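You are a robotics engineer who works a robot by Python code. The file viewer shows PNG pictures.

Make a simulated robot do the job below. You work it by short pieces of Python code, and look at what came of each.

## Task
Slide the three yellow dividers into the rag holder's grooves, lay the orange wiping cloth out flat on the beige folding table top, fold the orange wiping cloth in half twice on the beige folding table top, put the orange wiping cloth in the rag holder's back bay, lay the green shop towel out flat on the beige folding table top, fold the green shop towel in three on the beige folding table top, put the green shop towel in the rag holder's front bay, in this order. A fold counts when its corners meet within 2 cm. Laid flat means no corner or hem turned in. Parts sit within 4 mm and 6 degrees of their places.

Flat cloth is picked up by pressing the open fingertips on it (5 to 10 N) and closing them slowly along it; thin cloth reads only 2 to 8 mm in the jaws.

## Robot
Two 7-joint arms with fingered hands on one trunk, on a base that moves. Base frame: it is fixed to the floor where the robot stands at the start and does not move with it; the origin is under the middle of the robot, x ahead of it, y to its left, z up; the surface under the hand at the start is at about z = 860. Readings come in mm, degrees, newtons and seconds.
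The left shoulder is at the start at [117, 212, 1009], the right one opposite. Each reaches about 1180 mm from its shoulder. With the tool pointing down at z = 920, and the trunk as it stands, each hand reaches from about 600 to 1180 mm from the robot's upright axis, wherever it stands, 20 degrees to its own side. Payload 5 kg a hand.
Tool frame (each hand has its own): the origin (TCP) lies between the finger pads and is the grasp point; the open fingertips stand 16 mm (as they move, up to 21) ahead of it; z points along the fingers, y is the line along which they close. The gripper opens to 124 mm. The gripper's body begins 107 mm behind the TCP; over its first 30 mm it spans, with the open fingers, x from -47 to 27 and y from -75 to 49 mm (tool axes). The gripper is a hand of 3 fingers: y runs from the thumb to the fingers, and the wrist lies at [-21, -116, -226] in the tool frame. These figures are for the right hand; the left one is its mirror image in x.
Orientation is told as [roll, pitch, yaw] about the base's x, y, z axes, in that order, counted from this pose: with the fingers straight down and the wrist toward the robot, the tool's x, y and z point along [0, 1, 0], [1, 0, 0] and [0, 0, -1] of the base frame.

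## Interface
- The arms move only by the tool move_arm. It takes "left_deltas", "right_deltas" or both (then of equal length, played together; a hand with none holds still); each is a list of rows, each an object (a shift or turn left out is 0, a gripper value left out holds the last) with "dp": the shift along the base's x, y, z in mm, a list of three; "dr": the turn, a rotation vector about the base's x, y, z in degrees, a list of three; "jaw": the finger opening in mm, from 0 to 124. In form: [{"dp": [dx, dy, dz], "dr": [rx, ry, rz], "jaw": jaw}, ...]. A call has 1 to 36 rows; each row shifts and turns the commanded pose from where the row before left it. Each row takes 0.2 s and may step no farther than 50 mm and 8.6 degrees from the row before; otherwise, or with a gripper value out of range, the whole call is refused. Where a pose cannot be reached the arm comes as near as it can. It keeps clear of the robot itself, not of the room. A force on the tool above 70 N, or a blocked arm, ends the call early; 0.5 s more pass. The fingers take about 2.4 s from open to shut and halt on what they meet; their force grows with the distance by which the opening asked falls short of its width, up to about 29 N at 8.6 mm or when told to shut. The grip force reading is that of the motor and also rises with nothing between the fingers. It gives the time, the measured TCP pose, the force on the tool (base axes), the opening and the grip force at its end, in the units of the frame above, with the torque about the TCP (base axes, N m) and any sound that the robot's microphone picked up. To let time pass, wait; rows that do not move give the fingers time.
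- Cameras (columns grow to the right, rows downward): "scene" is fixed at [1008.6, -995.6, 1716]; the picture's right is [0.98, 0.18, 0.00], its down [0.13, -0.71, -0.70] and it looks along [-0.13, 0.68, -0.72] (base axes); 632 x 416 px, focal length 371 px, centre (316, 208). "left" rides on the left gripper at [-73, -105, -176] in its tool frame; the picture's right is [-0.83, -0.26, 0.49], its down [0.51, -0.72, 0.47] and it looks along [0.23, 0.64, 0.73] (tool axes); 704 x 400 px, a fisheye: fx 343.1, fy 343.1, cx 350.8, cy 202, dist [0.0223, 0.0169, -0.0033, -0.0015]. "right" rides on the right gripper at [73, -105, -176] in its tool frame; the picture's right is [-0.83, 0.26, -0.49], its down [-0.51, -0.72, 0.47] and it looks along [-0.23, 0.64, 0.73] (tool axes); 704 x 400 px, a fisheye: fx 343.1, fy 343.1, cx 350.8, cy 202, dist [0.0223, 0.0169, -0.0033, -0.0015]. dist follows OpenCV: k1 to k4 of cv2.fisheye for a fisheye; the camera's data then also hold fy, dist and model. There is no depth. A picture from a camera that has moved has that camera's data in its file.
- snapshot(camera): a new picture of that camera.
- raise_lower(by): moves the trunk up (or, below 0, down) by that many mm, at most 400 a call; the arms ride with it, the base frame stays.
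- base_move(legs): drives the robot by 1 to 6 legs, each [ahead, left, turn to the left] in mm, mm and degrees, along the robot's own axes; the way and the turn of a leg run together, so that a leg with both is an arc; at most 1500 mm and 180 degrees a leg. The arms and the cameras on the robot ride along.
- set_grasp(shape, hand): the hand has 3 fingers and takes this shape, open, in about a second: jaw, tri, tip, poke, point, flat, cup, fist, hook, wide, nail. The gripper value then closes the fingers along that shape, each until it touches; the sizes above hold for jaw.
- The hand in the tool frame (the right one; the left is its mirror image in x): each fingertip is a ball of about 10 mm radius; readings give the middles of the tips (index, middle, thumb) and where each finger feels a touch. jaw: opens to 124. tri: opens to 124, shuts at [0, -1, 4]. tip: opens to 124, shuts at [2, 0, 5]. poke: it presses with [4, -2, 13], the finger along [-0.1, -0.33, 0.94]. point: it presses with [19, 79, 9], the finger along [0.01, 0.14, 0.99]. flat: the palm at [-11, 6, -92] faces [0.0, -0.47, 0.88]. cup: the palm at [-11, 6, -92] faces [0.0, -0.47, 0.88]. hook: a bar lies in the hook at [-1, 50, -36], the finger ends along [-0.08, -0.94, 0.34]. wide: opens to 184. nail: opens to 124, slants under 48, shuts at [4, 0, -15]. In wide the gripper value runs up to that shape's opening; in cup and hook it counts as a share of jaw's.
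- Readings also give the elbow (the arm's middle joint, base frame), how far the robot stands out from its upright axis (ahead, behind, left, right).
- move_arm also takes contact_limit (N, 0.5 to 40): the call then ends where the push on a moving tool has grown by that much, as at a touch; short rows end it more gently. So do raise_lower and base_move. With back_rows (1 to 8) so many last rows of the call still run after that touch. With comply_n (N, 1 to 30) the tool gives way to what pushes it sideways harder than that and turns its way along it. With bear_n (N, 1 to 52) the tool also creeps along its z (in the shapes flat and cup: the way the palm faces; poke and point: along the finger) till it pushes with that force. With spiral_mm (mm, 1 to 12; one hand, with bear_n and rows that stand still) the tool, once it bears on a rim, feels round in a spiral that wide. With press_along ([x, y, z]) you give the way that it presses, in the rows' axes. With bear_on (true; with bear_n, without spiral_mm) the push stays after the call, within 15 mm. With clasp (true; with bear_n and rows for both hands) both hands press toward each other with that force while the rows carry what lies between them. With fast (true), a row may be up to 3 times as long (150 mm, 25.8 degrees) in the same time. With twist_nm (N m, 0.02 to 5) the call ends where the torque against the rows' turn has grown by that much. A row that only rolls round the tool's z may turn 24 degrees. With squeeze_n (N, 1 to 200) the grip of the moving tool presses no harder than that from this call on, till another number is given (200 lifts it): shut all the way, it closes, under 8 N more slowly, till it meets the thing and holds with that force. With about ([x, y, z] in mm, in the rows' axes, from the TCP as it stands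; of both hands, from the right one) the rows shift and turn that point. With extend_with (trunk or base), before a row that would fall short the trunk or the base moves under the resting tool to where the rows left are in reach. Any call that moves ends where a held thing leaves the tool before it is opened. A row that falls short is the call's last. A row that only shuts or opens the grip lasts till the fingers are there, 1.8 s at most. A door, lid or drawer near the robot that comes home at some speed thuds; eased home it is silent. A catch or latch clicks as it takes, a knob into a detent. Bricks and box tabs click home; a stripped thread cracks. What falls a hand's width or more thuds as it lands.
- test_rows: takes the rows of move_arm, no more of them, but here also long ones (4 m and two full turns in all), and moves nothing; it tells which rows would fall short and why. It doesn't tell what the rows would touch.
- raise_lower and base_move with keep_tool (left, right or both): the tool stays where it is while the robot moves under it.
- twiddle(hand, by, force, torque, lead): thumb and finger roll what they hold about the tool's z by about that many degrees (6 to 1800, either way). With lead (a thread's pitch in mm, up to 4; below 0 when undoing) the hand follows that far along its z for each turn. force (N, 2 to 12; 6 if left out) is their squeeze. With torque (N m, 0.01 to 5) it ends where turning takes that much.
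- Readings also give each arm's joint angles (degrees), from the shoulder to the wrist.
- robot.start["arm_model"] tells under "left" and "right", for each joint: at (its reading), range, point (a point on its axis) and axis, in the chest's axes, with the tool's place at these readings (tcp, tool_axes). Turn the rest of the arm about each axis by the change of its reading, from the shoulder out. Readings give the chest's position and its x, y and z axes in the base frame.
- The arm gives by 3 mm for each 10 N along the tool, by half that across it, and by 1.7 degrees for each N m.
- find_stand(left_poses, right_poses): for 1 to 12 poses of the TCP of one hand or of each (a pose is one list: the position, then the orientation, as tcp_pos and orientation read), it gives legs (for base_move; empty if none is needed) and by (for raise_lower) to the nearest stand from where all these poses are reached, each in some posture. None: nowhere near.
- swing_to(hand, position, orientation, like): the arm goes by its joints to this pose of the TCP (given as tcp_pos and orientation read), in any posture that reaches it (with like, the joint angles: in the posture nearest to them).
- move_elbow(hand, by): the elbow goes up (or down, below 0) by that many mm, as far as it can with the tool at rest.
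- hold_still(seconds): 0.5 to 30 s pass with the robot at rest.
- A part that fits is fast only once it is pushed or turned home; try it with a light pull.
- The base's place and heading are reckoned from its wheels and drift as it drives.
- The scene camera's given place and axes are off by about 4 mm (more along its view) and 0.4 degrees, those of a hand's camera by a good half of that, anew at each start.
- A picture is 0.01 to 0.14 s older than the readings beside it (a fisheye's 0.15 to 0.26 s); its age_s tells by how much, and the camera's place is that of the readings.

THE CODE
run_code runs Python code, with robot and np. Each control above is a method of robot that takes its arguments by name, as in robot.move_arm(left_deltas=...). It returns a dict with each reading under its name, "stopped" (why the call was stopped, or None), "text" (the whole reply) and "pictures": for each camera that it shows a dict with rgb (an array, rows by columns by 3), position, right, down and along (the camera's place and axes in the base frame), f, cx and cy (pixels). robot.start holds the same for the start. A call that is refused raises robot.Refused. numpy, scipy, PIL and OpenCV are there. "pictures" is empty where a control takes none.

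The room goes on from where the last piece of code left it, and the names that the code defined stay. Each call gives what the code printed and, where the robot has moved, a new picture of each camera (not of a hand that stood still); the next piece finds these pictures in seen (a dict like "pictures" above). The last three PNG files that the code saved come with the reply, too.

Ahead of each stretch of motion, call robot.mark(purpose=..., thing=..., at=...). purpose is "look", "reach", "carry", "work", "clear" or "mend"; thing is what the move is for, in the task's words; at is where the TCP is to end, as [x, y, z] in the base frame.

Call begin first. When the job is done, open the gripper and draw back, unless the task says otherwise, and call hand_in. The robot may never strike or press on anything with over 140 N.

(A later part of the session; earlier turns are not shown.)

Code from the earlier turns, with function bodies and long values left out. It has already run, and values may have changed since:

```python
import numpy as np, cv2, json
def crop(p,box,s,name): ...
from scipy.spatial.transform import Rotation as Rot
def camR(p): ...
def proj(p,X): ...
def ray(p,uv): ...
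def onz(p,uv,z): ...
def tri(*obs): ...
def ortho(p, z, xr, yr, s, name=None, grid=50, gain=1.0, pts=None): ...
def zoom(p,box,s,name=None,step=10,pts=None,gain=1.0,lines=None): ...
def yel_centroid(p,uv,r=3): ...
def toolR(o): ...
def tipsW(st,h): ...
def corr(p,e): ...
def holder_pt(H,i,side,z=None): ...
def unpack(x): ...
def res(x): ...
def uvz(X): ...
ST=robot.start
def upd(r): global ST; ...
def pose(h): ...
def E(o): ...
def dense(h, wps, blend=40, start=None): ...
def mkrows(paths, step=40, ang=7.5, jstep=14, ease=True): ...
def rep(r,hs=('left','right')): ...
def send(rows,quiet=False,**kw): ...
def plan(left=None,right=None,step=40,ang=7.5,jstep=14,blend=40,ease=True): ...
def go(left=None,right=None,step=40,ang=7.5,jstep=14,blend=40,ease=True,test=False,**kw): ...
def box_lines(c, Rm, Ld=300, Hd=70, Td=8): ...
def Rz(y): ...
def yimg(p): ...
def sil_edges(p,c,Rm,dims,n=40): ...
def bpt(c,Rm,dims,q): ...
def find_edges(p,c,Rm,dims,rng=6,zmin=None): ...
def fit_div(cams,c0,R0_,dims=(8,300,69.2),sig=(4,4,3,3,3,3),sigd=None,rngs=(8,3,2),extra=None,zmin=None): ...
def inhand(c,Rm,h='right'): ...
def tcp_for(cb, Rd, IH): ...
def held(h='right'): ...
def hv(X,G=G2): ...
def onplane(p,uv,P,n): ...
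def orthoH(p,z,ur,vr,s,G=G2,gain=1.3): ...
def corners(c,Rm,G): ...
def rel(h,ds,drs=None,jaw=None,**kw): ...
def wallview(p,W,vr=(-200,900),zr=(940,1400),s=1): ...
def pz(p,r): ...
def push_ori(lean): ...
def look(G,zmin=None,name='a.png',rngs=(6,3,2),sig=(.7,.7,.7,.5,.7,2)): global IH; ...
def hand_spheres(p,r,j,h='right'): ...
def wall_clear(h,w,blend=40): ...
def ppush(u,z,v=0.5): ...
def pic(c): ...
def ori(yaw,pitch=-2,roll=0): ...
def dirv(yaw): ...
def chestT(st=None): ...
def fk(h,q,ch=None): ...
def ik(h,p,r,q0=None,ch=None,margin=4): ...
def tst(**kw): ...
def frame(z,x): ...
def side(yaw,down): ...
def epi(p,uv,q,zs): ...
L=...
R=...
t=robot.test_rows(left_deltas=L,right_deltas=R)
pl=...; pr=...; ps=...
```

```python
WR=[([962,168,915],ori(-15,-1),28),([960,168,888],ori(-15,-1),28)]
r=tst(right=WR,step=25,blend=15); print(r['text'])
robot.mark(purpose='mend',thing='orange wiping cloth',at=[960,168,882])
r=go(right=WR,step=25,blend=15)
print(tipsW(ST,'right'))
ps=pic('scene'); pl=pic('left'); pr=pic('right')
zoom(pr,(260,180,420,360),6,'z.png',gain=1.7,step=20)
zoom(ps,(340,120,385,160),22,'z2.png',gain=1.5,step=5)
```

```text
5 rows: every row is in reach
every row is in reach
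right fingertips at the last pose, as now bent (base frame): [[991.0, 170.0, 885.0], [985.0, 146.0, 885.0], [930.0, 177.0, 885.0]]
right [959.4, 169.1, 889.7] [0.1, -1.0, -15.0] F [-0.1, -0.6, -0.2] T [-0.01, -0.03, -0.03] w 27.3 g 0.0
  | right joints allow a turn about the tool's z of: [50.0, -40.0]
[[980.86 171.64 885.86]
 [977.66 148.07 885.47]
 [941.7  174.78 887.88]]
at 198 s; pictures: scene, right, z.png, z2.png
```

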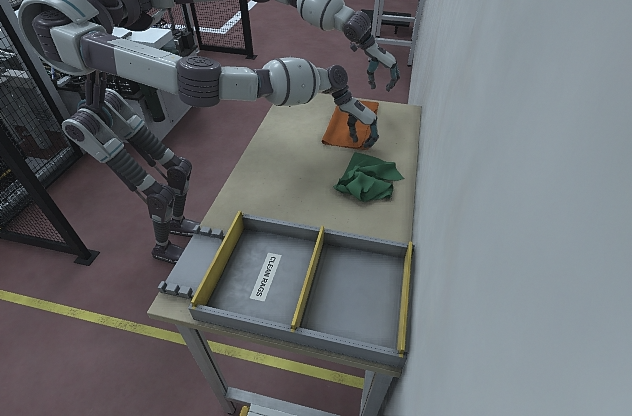

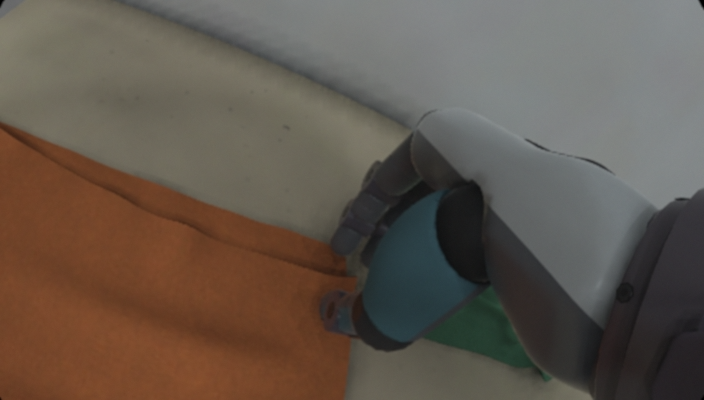

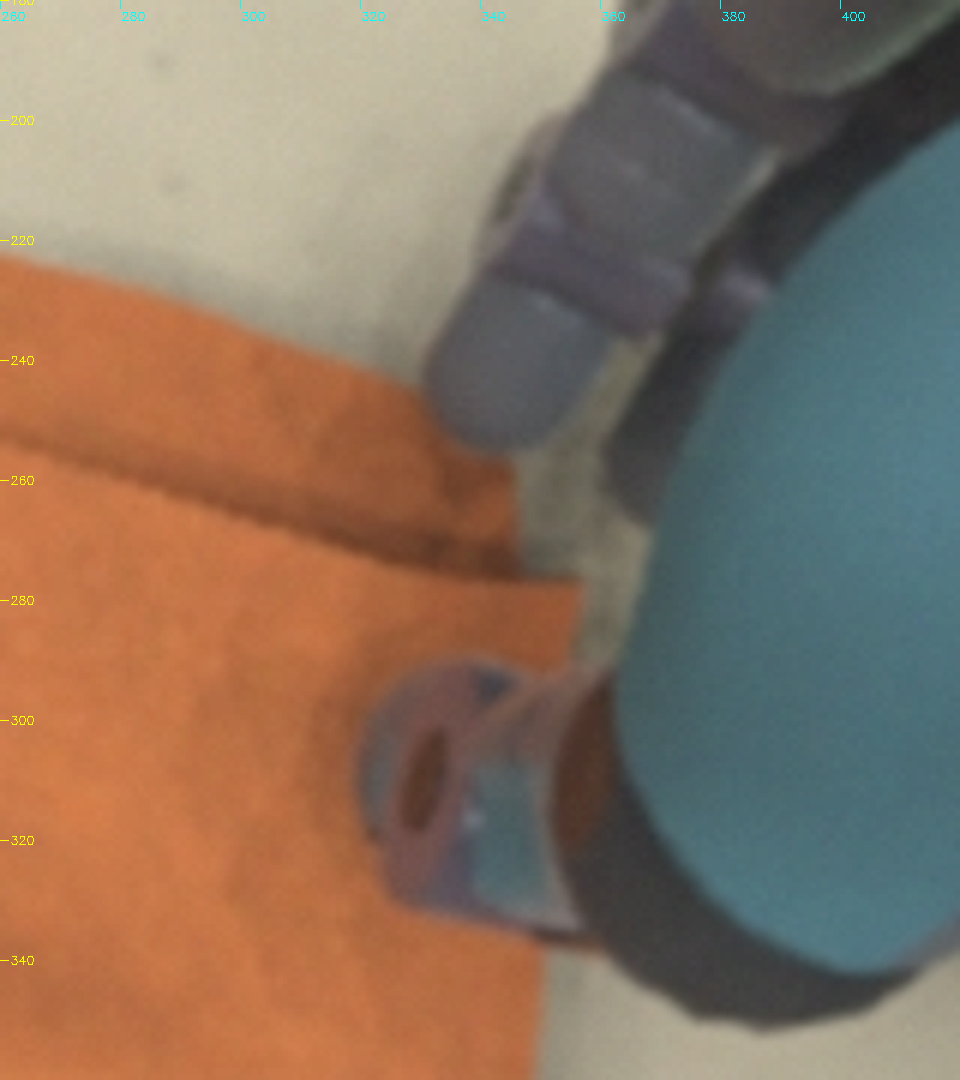

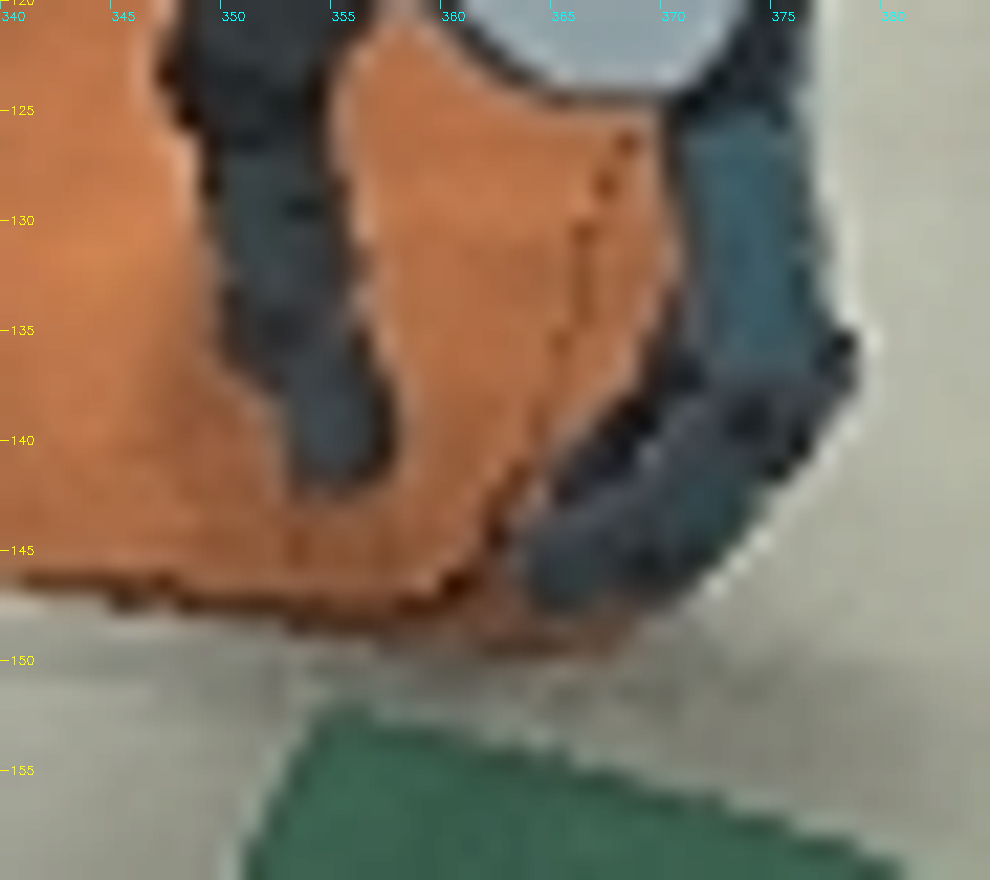

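```python
r=rel('right',[[-1,0,-3],[-1,0,-2],[0,0,-2],[0,0,-1],[0,0,0],[0,0,0]],jaw=32)
print(tipsW(ST,'right')); print([l for l in r['text'].split('\n') if 'right' in l and ('touch' in l or 'tip' in l)])
ps=pic('scene'); pr=pic('right')
zoom(pr,(260,180,420,360),6,'z.png',gain=1.7,step=20)
zoom(ps,(340,120,385,160),22,'z2.png',gain=1.5,step=5)
```

```text
right [959.7, 167.7, 880.6] [0.1, -0.9, -15.0] F [-0.2, 0.2, 0.2] T [0.01, 0.01, 0.02] w 31.6 g 0.0
  | right joints allow a turn about the tool's z of: [50.0, -40.0]
[[986.2  168.58 876.11]
 [979.23 145.29 876.46]
 [933.   174.86 877.07]]
['right_fingertips: [[7.7, 25.3, 4.9], [-16.6, 24.6, 4.5], [0.0, -27.7, 3.1]]']
at 199 s; pictures: scene, right, z.png, z2.png
```

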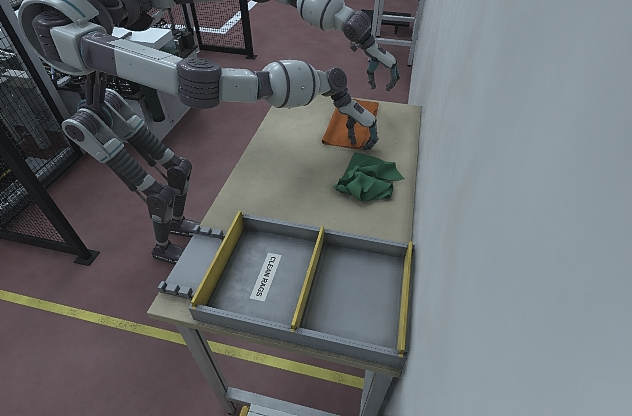

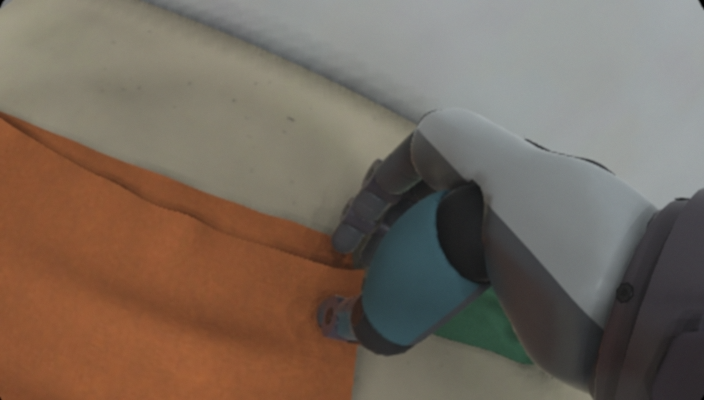

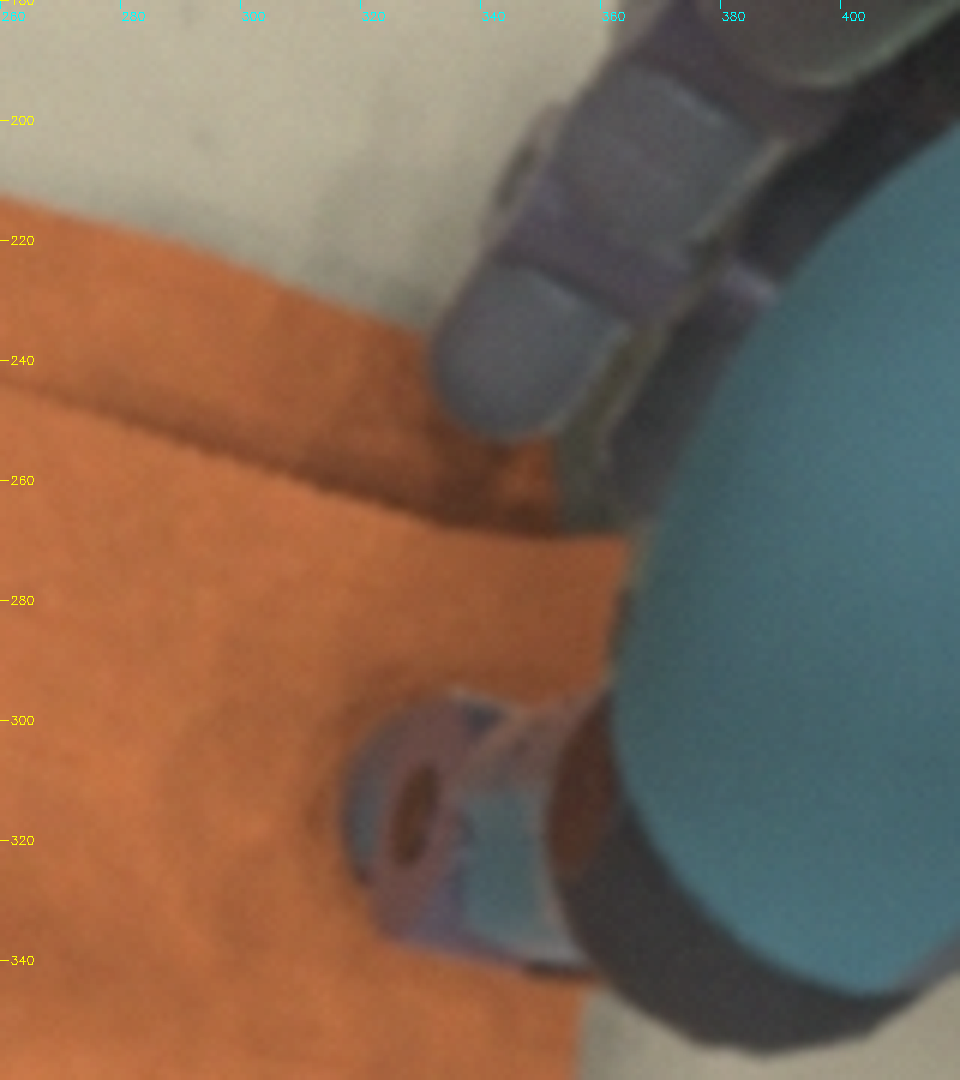

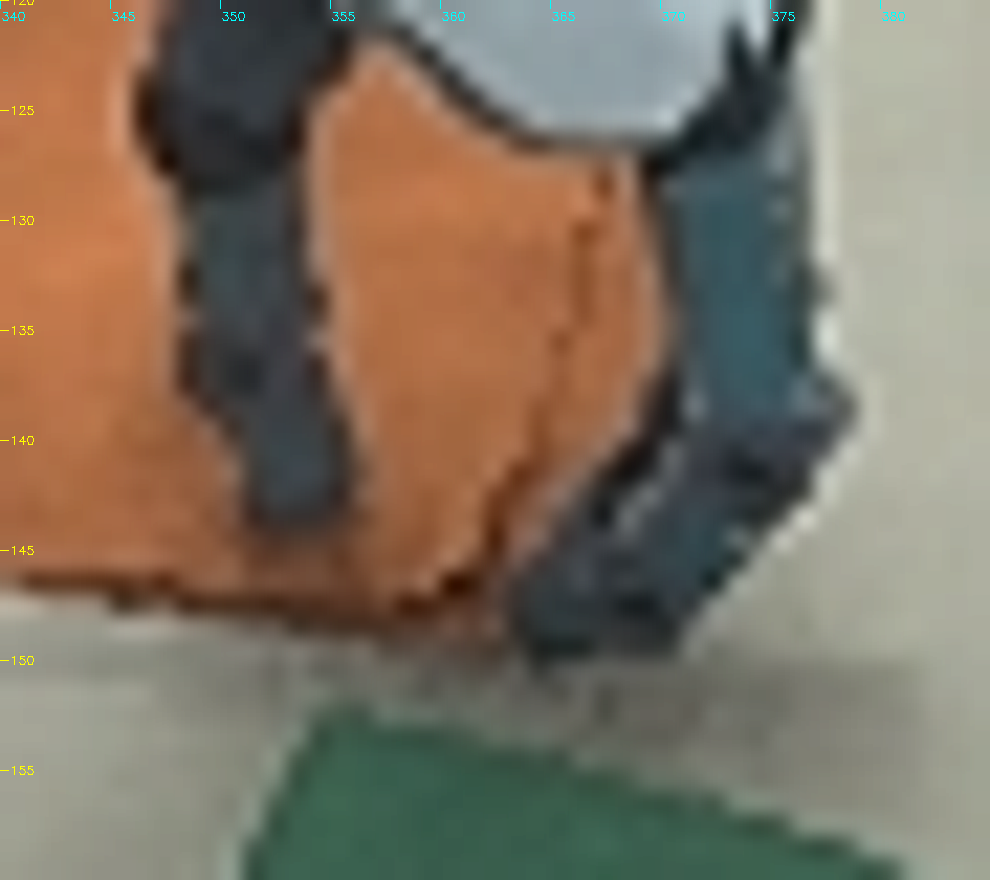

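```python
d=np.array([np.cos(np.radians(-15)),np.sin(np.radians(-15)),0])
jw=[32,32,27,22,17,12,7,0,0]
ds=[[0,0,-2],[0,0,0]]+[(-2.4*d).tolist()]*5+[(-1.5*d).tolist(),[0,0,0]]
r=rel('right',ds,jaw=jw,squeeze_n=16)
print(tipsW(ST,'right')); print([l for l in r['text'].split('\n') if 'right' in l and ('touch' in l or 'tip' in l)])
ps=pic('scene'); pr=pic('right')
zoom(pr,(260,180,420,360),6,'z.png',gain=1.7,step=20)
zoom(ps,(340,120,385,160),22,'z2.png',gain=1.5,step=5)
```

```text
right [945.5, 171.6, 880.3] [0.1, -1.0, -15.0] F [0.3, 0.6, 0.4] T [-0.03, 0.01, -0.01] w 0.0 g 3.0
  | right joints allow a turn about the tool's z of: [60.0, -40.0]
[[953.77 178.09 874.32]
 [945.94 154.72 875.05]
 [932.88 175.61 875.97]]
['right_fingertips: [[8.4, 6.2, 6.1], [-16.2, 4.7, 5.3], [0.6, -13.3, 4.1]]']
at 201 s; pictures: scene, right, z.png, z2.png
```

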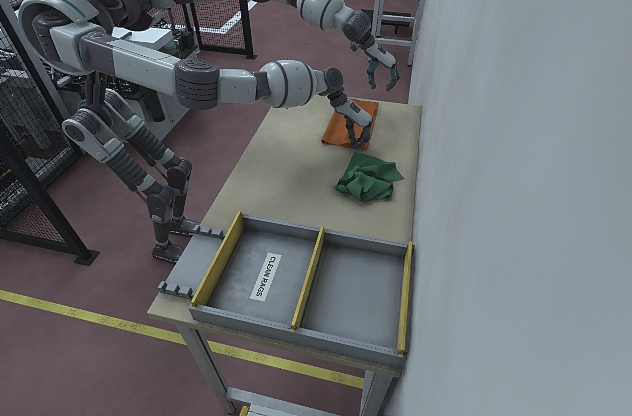

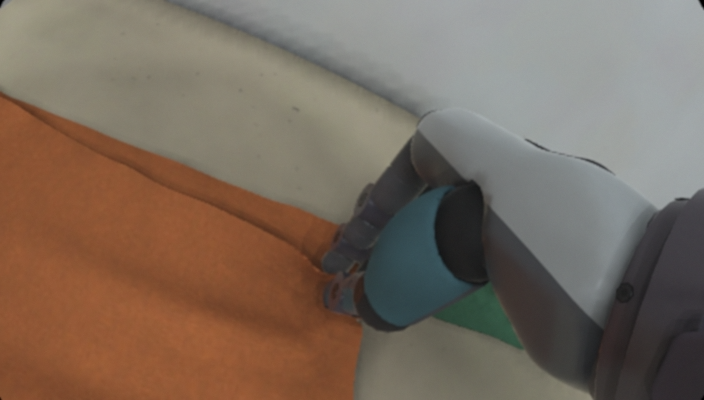

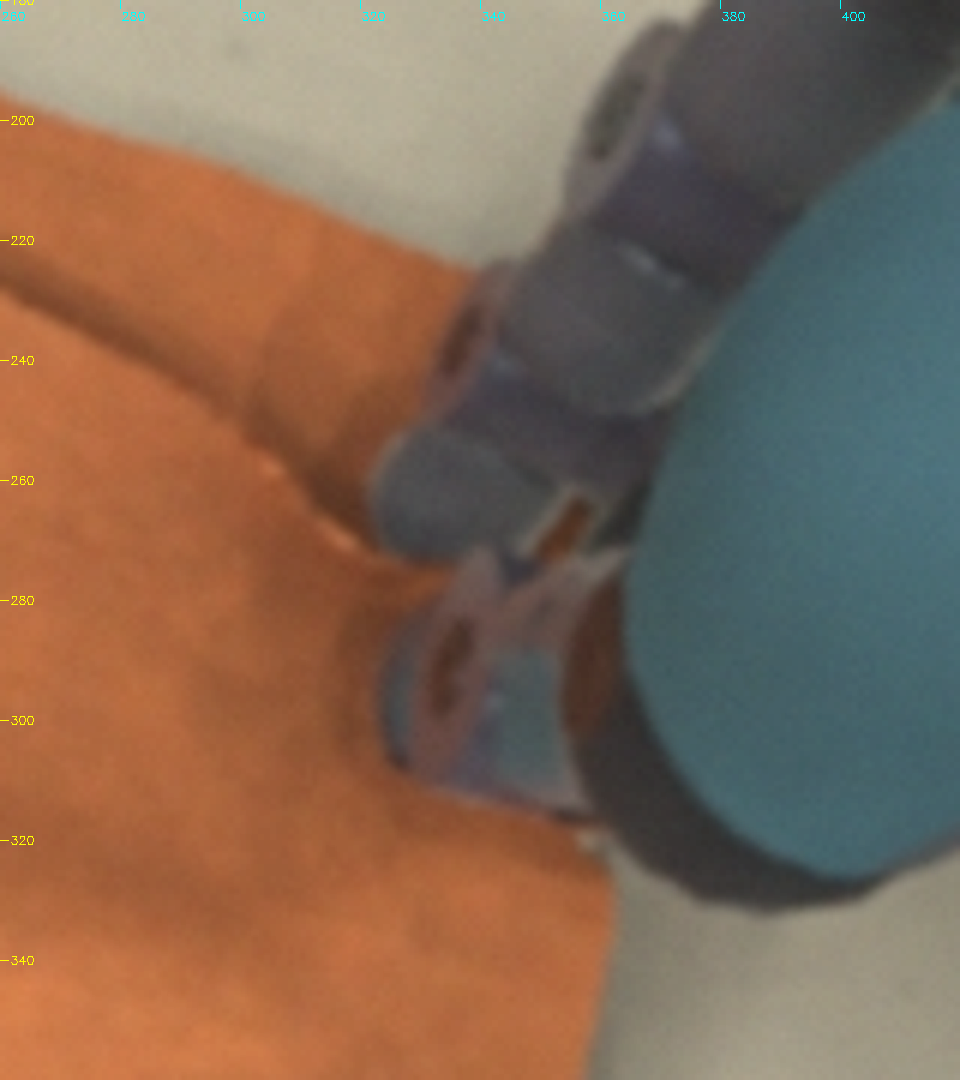

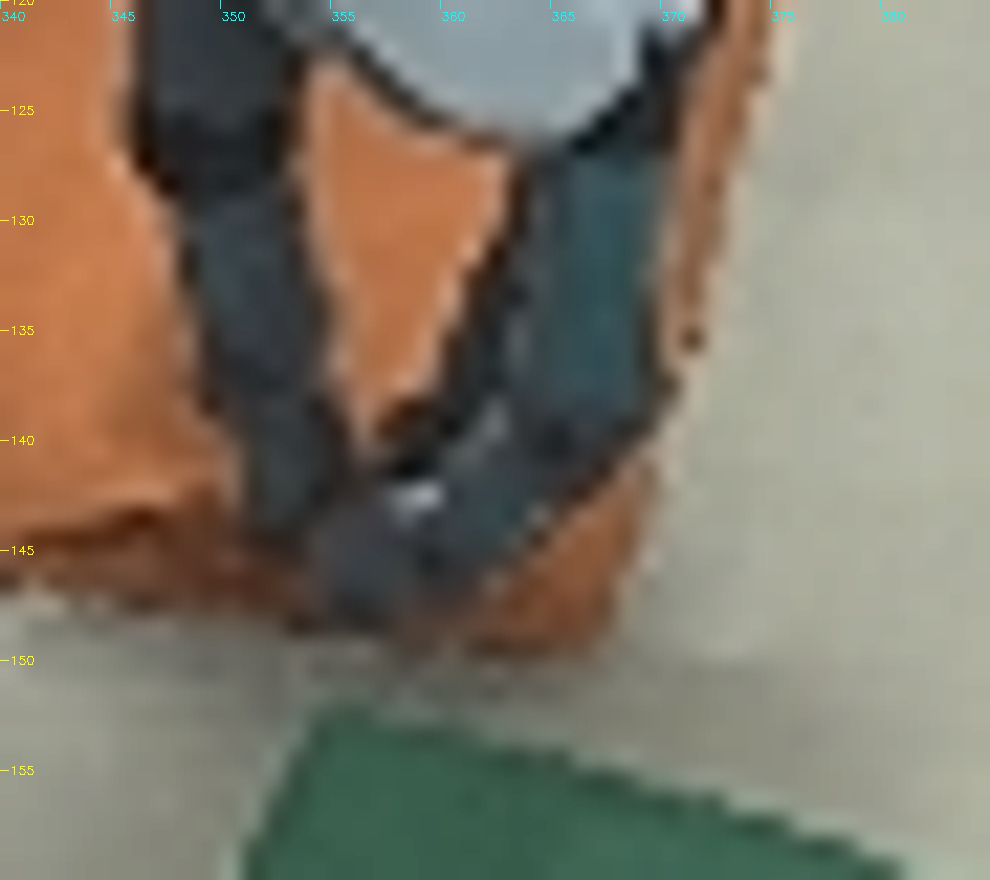

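```python
r=rel('right',[(4*d+[0,0,1]).tolist(),(5*d+[0,0,1]).tolist(),(4*d).tolist(),(2*d).tolist(),[0,0,0]],drs=[(Rot.from_euler('z',-15,degrees=True).apply([0,a,0])).tolist() for a in (-1,-1.5,-1,-0.5,0)],jaw=[10,20,28,34,34])
print(tipsW(ST,'right')); 
ps=pic('scene'); pr=pic('right')
zoom(pr,(260,180,420,360),6,'z.png',gain=1.7,step=20)
zoom(ps,(330,120,385,160),18,'z2.png',gain=1.5,step=5)
```

```text
right [960.3, 168.7, 880.2] [0.0, -4.8, -14.9] F [-0.1, -0.4, 0.8] T [0.0, 0.0, -0.01] w 31.4 g 0.0
  | right joints allow a turn about the tool's z of: [60.0, -40.0]
[[987.45 169.76 878.17]
 [981.93 147.22 877.4 ]
 [933.87 175.73 874.89]]
at 203 s; pictures: scene, right, z.png, z2.png
```

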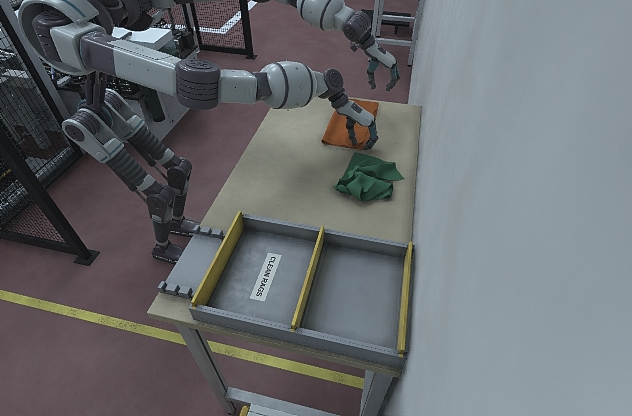

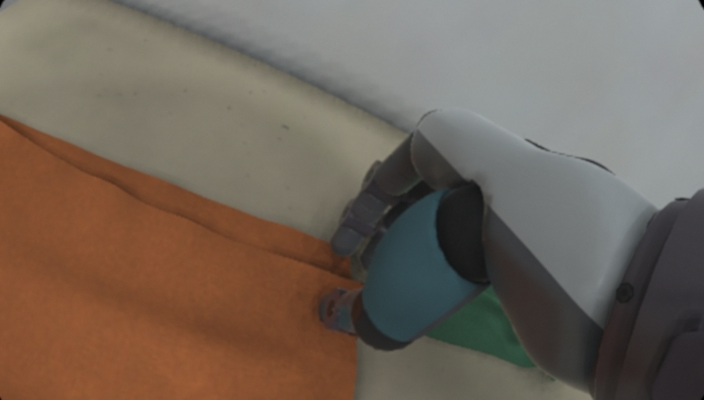

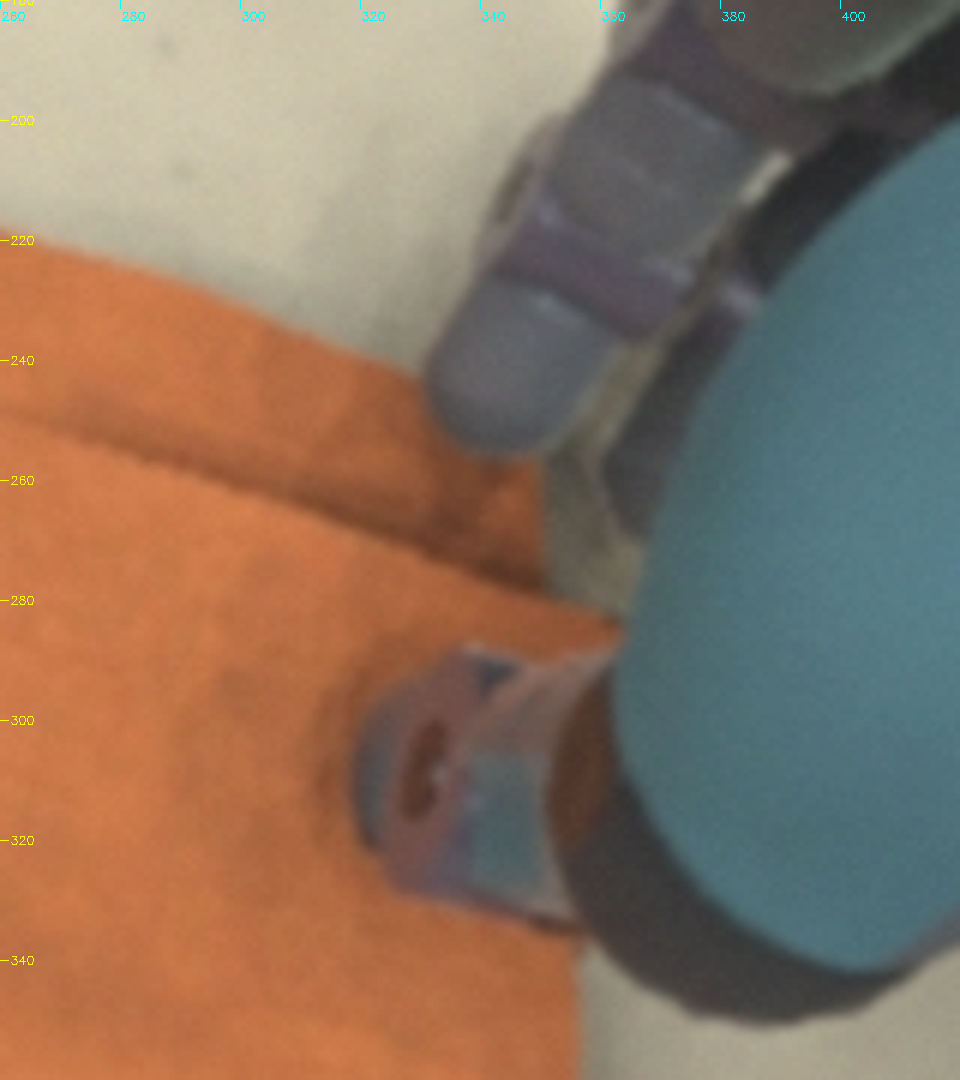

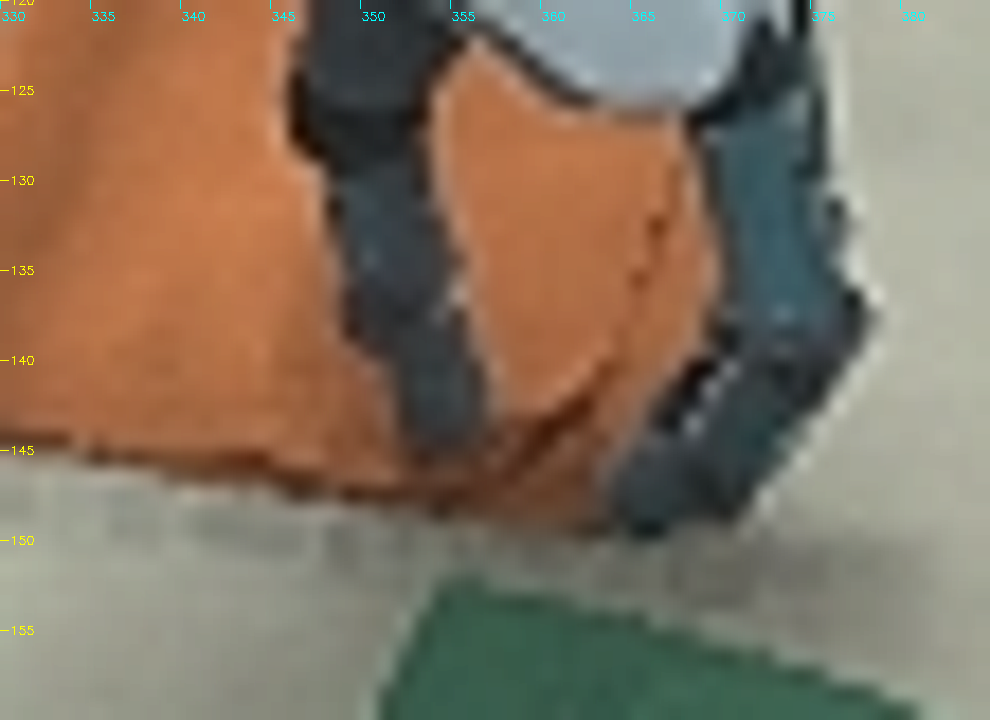

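```python
r=rel('right',[(-4*d).tolist(),[0,0,-1],[0,0,0],[0,0,0],[0,0,0]],bear_n=2.5)
print(tipsW(ST,'right')); print([l for l in r['text'].split('\n') if 'right' in l and ('touch' in l or 'tip' in l)])
ps=pic('scene'); pr=pic('right')
zoom(pr,(260,180,420,360),6,'z.png',gain=1.7,step=20)
zoom(ps,(330,120,385,160),18,'z2.png',gain=1.5,step=5)
```

```text
right [958.2, 169.8, 879.7] [0.0, -4.7, -14.9] F [0.3, 0.7, 3.4] T [0.02, 0.12, 0.0] w 33.3 g 0.0
  | right joints allow a turn about the tool's z of: [60.0, -40.0]
[[985.34 170.86 877.62]
 [980.67 147.47 877.64]
 [932.76 176.15 873.93]]
['right_fingertips: [[8.0, 25.7, 4.2], [-15.8, 27.2, 4.3], [-0.4, -26.6, 3.6]]']
at 204 s; pictures: scene, right, z.png, z2.png
```

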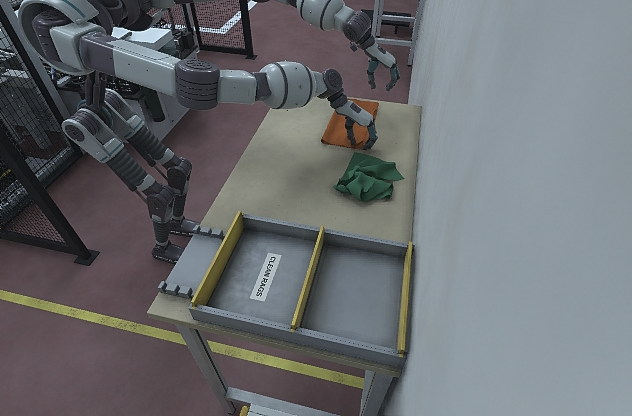

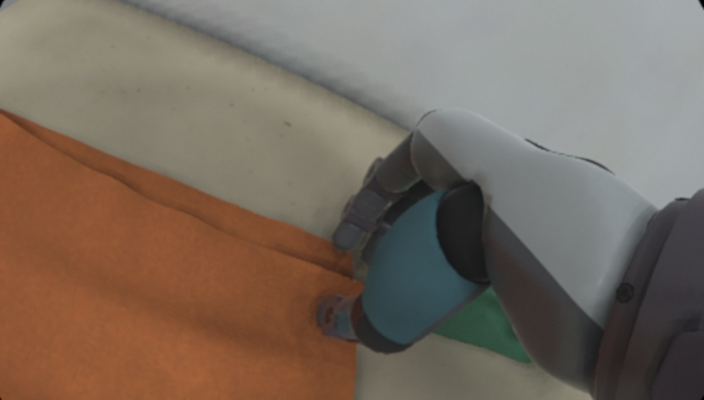

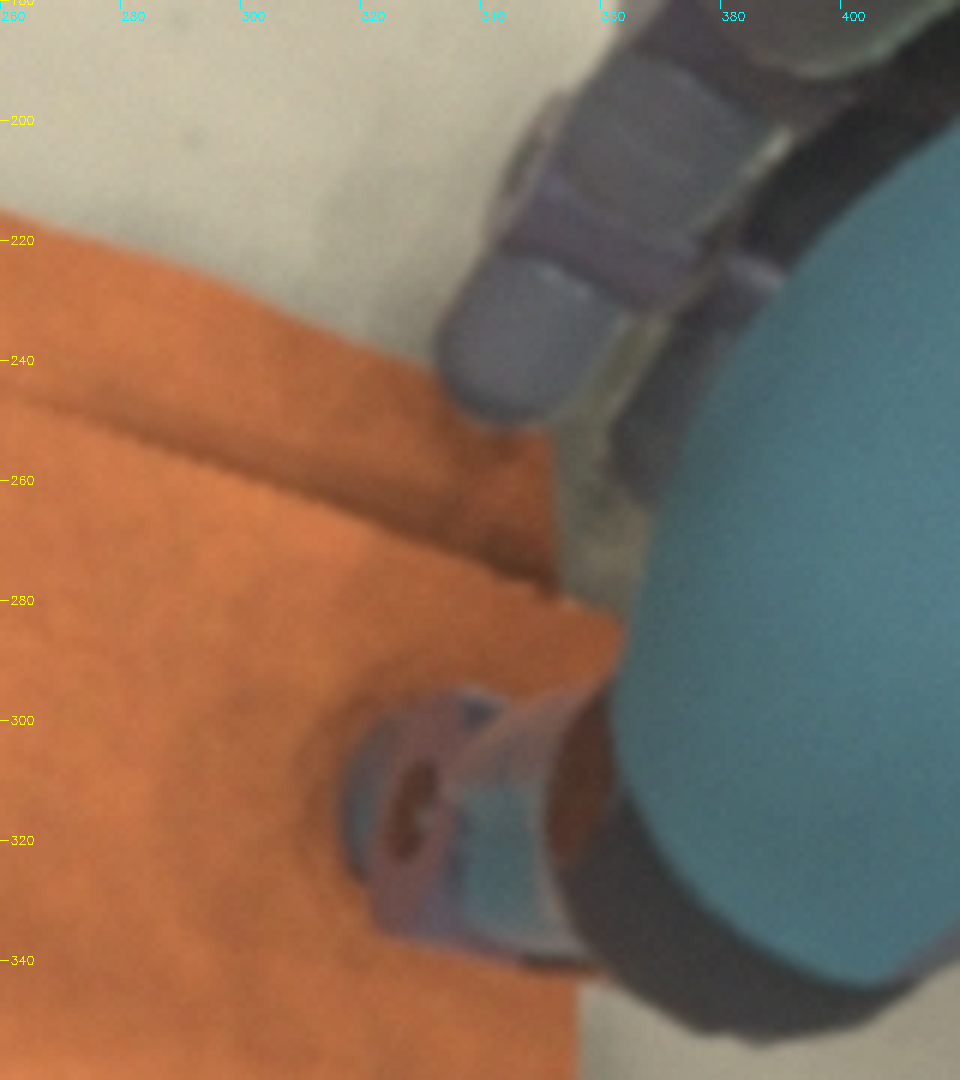

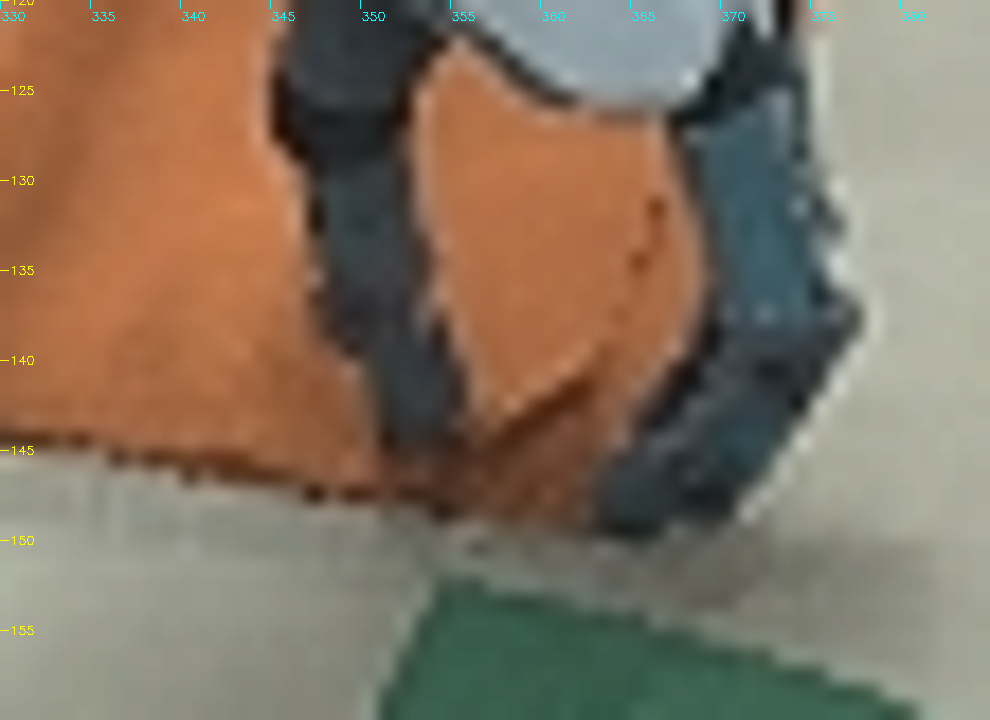

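```python
jw=[29,24,19,14,9,4,0,0]
ds=[(-2.2*d+[0,0,-0.12]).tolist()]*6+[(-1*d).tolist(),[0,0,0]]
r=rel('right',ds,jaw=jw,squeeze_n=16)
print(tipsW(ST,'right')); print([l for l in r['text'].split('\n') if 'right' in l and ('touch' in l or 'tip' in l)])
ps=pic('scene'); pr=pic('right')
zoom(pr,(260,180,420,360),6,'z.png',gain=1.7,step=20)
zoom(ps,(330,120,385,160),18,'z2.png',gain=1.5,step=5)
```

```text
right [942.3, 172.2, 877.3] [0.0, -4.8, -14.9] F [-0.8, -0.3, 0.1] T [-0.02, 0.01, 0.02] w 3.8 g 16.1
  | right joints allow a turn about the tool's z of: [70.0, -50.0]
[[955.48 177.18 874.75]
 [944.88 154.54 874.78]
 [936.71 174.93 874.68]]
['right_fingertips: [[8.2, 11.2, 3.5], [-16.4, 6.8, 3.1], [1.2, -6.3, 2.1]]']
at 206 s; pictures: scene, right, z.png, z2.png
```

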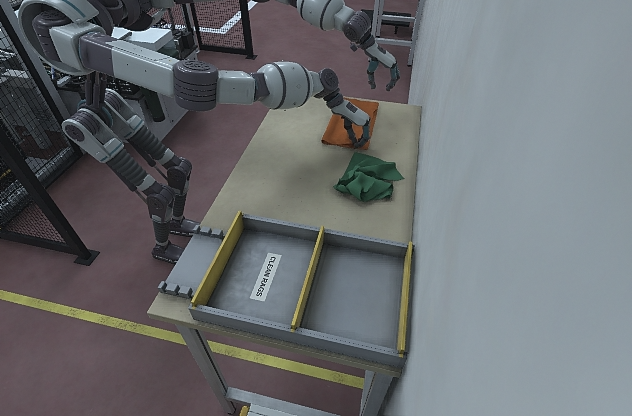

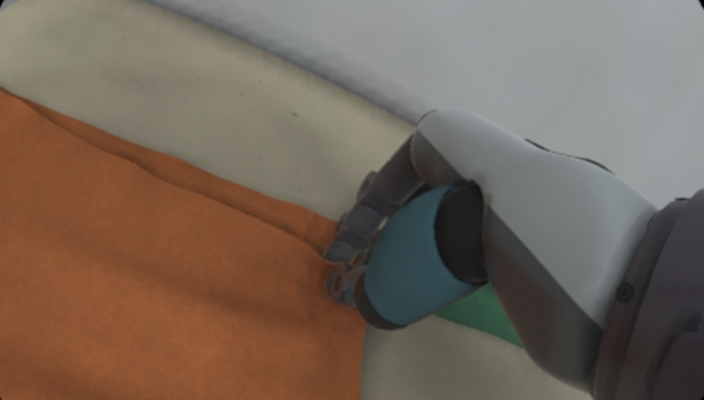

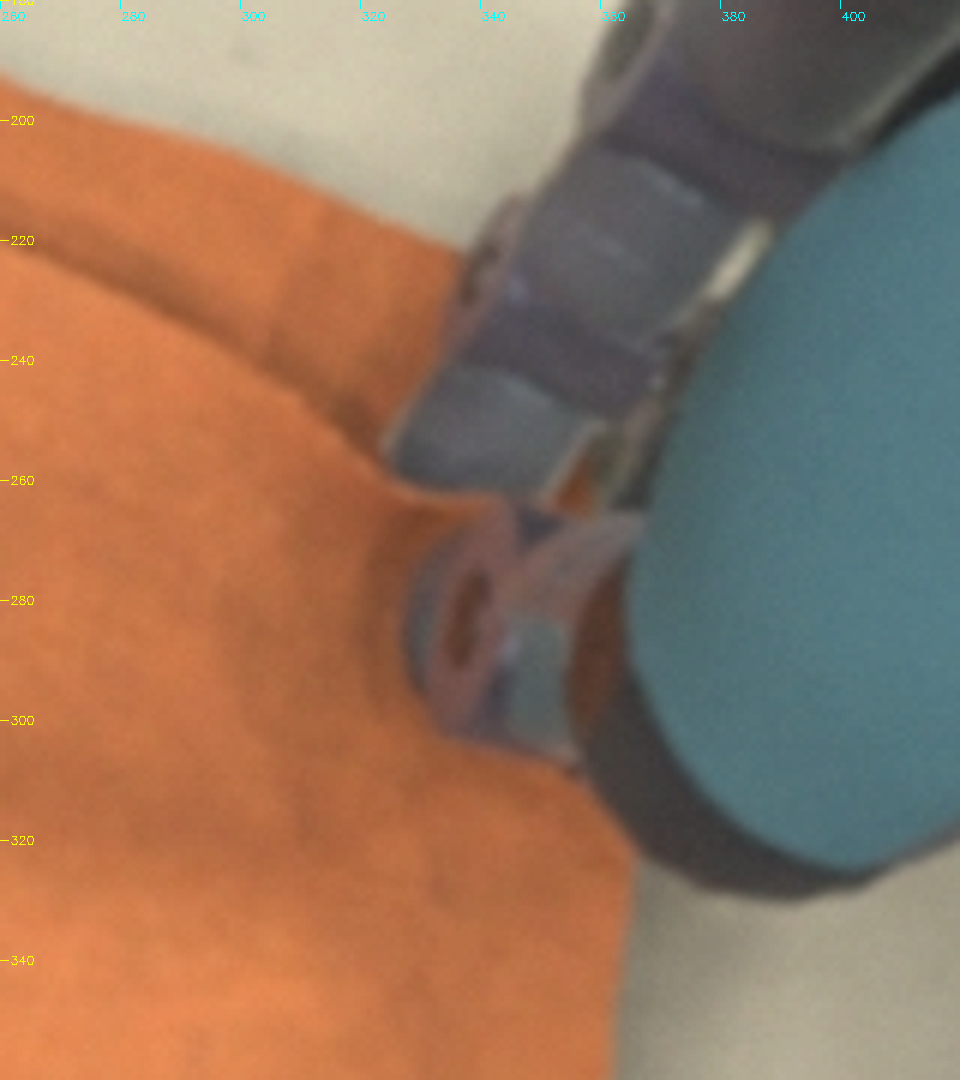

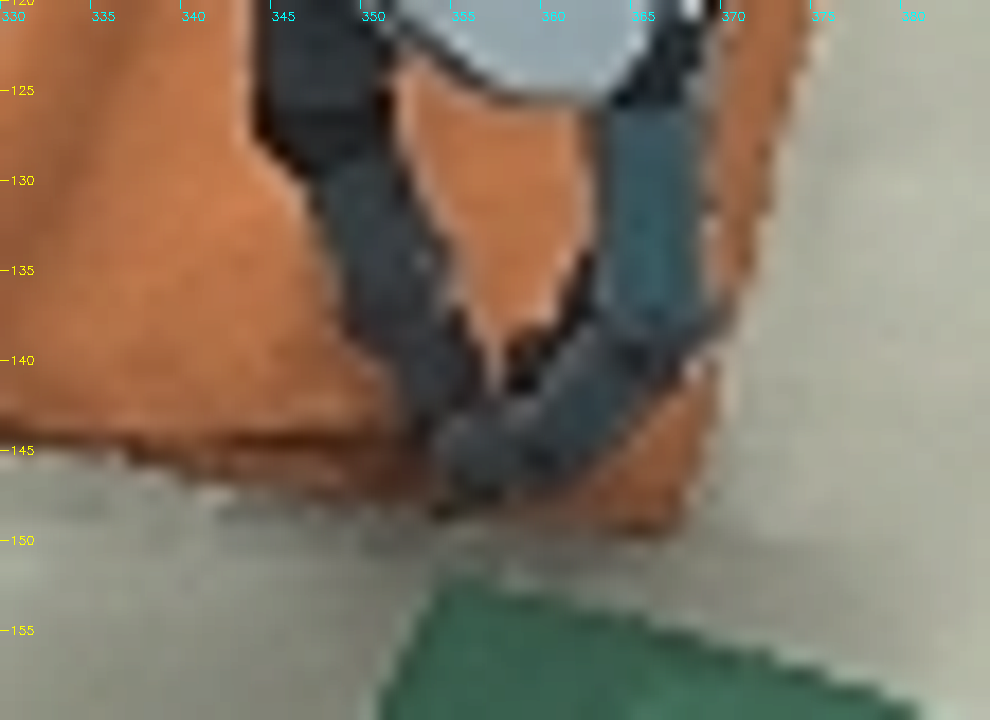

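```python
robot.mark(purpose='work',thing='orange wiping cloth',at=[972,170,886])
r=rel('right',[[2,0,4],[4,0,4],[6,-0.5,2],[6,-0.5,0],[6,-0.5,0],[4,-0.5,0],[2,0,0]])
print(tipsW(ST,'right'))
ps=pic('scene'); pr=pic('right'); pl=pic('left')
zoom(ps,(300,80,400,160),10,'z.png',gain=1.5)
ortho(pl,866,(780,1060),(130,540),2.4,'o.png',gain=1.8,grid=20)
ortho(pr,866,(780,1060),(130,540),2.4,'o2.png',gain=1.6,grid=20)
```

```text
right [973.2, 170.6, 886.6] [0.0, -4.8, -14.9] F [0.1, 0.2, -1.1] T [-0.01, 0.02, 0.03] w 3.5 g 15.5
  | right joints allow a turn about the tool's z of: [50.0, -40.0]
[[986.38 175.58 884.05]
 [975.78 152.94 884.08]
 [967.52 171.8  883.91]]
at 208 s; pictures: scene, right, z.png, o.png, o2.png
```

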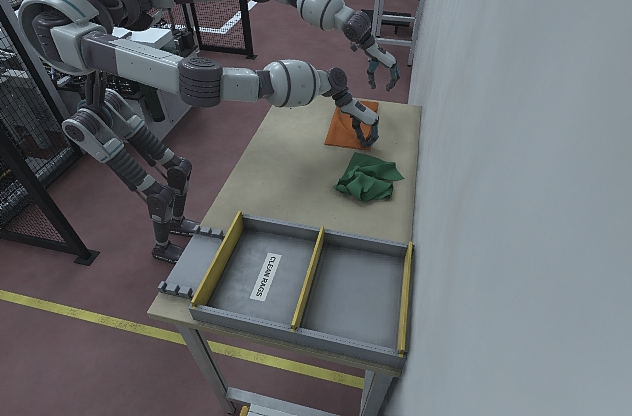

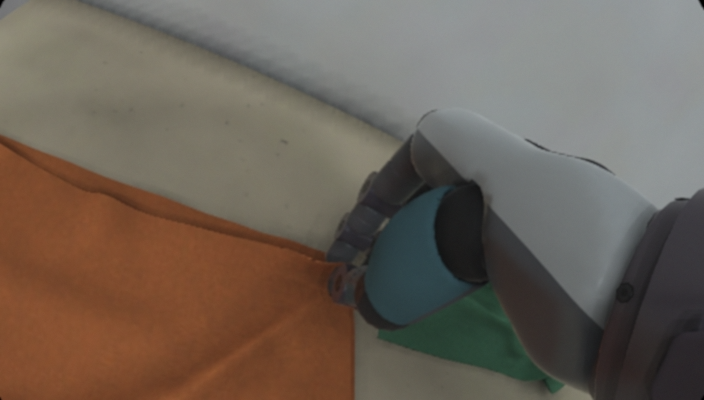

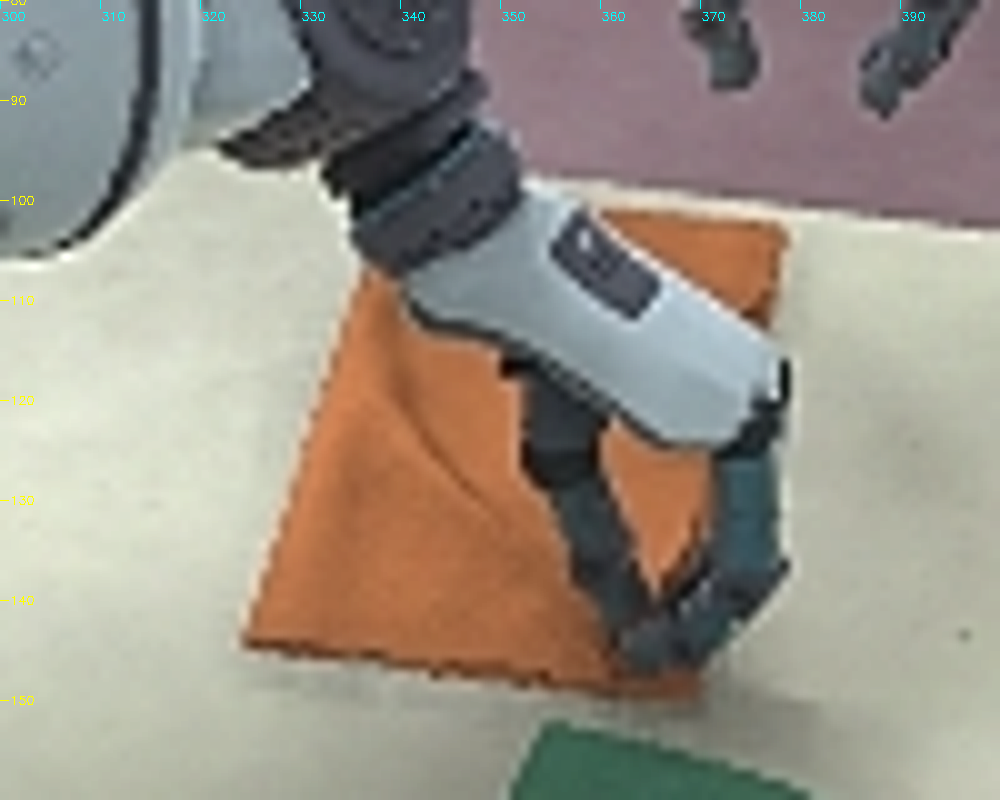

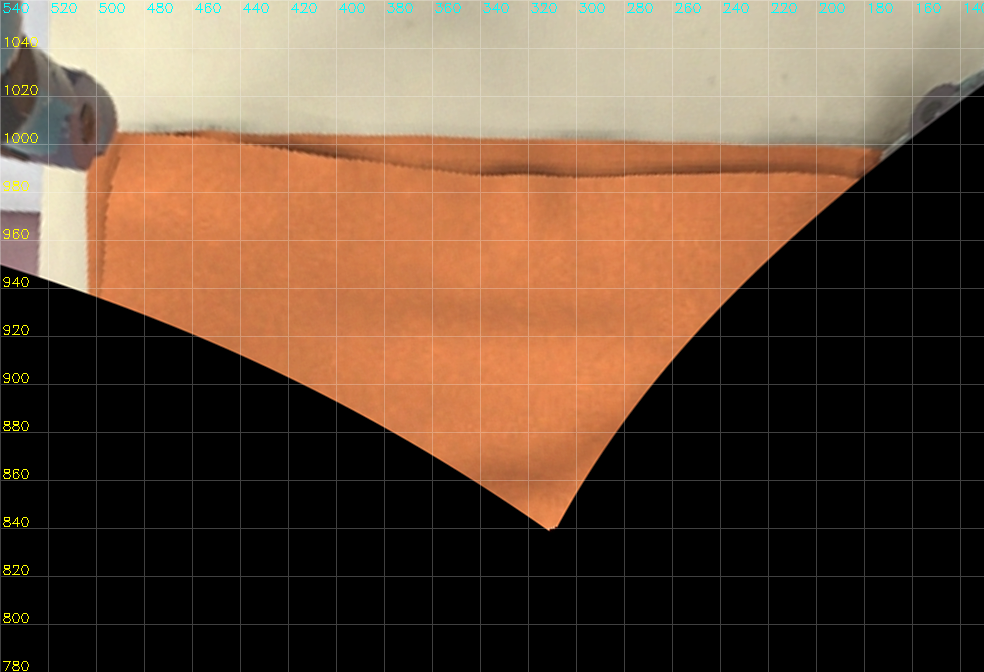

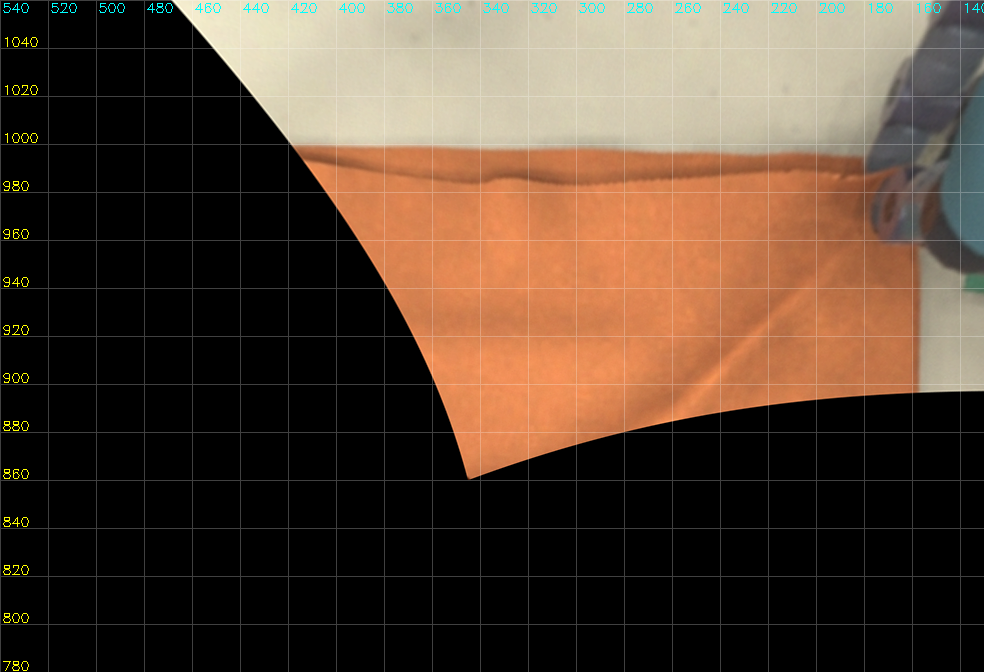

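```python
r=rel('right',[[2,0,-3],[2,0,-3],[1,0,-2],(3*d).tolist(),(5*d).tolist(),(5*d).tolist(),(4*d+[0,0,3]).tolist(),(4*d+[0,0,10]).tolist(),[-4,0,20],[-14,0,24],[-14,0,16]],jaw=[0,0,0,12,22,32,36,38,40,40,40])
ps=pic('scene'); pr=pic('right'); pl=pic('left')
zoom(ps,(310,90,400,160),11,'z.png',gain=1.5)
zoom(pr,(240,250,380,380),7,'z2.png',gain=1.7)
ortho(pr,866,(780,1060),(130,540),2.4,'o2.png',gain=1.6,grid=20)
```

```text
right [965.4, 165.4, 949.5] [0.1, -4.9, -14.8] F [-0.5, -0.4, 0.1] T [-0.03, -0.02, 0.02] w 39.7 g 0.1
  | right joints allow a turn about the tool's z of: [60.0, -40.0]
at 211 s; pictures: scene, right, z.png, z2.png, o2.png
```

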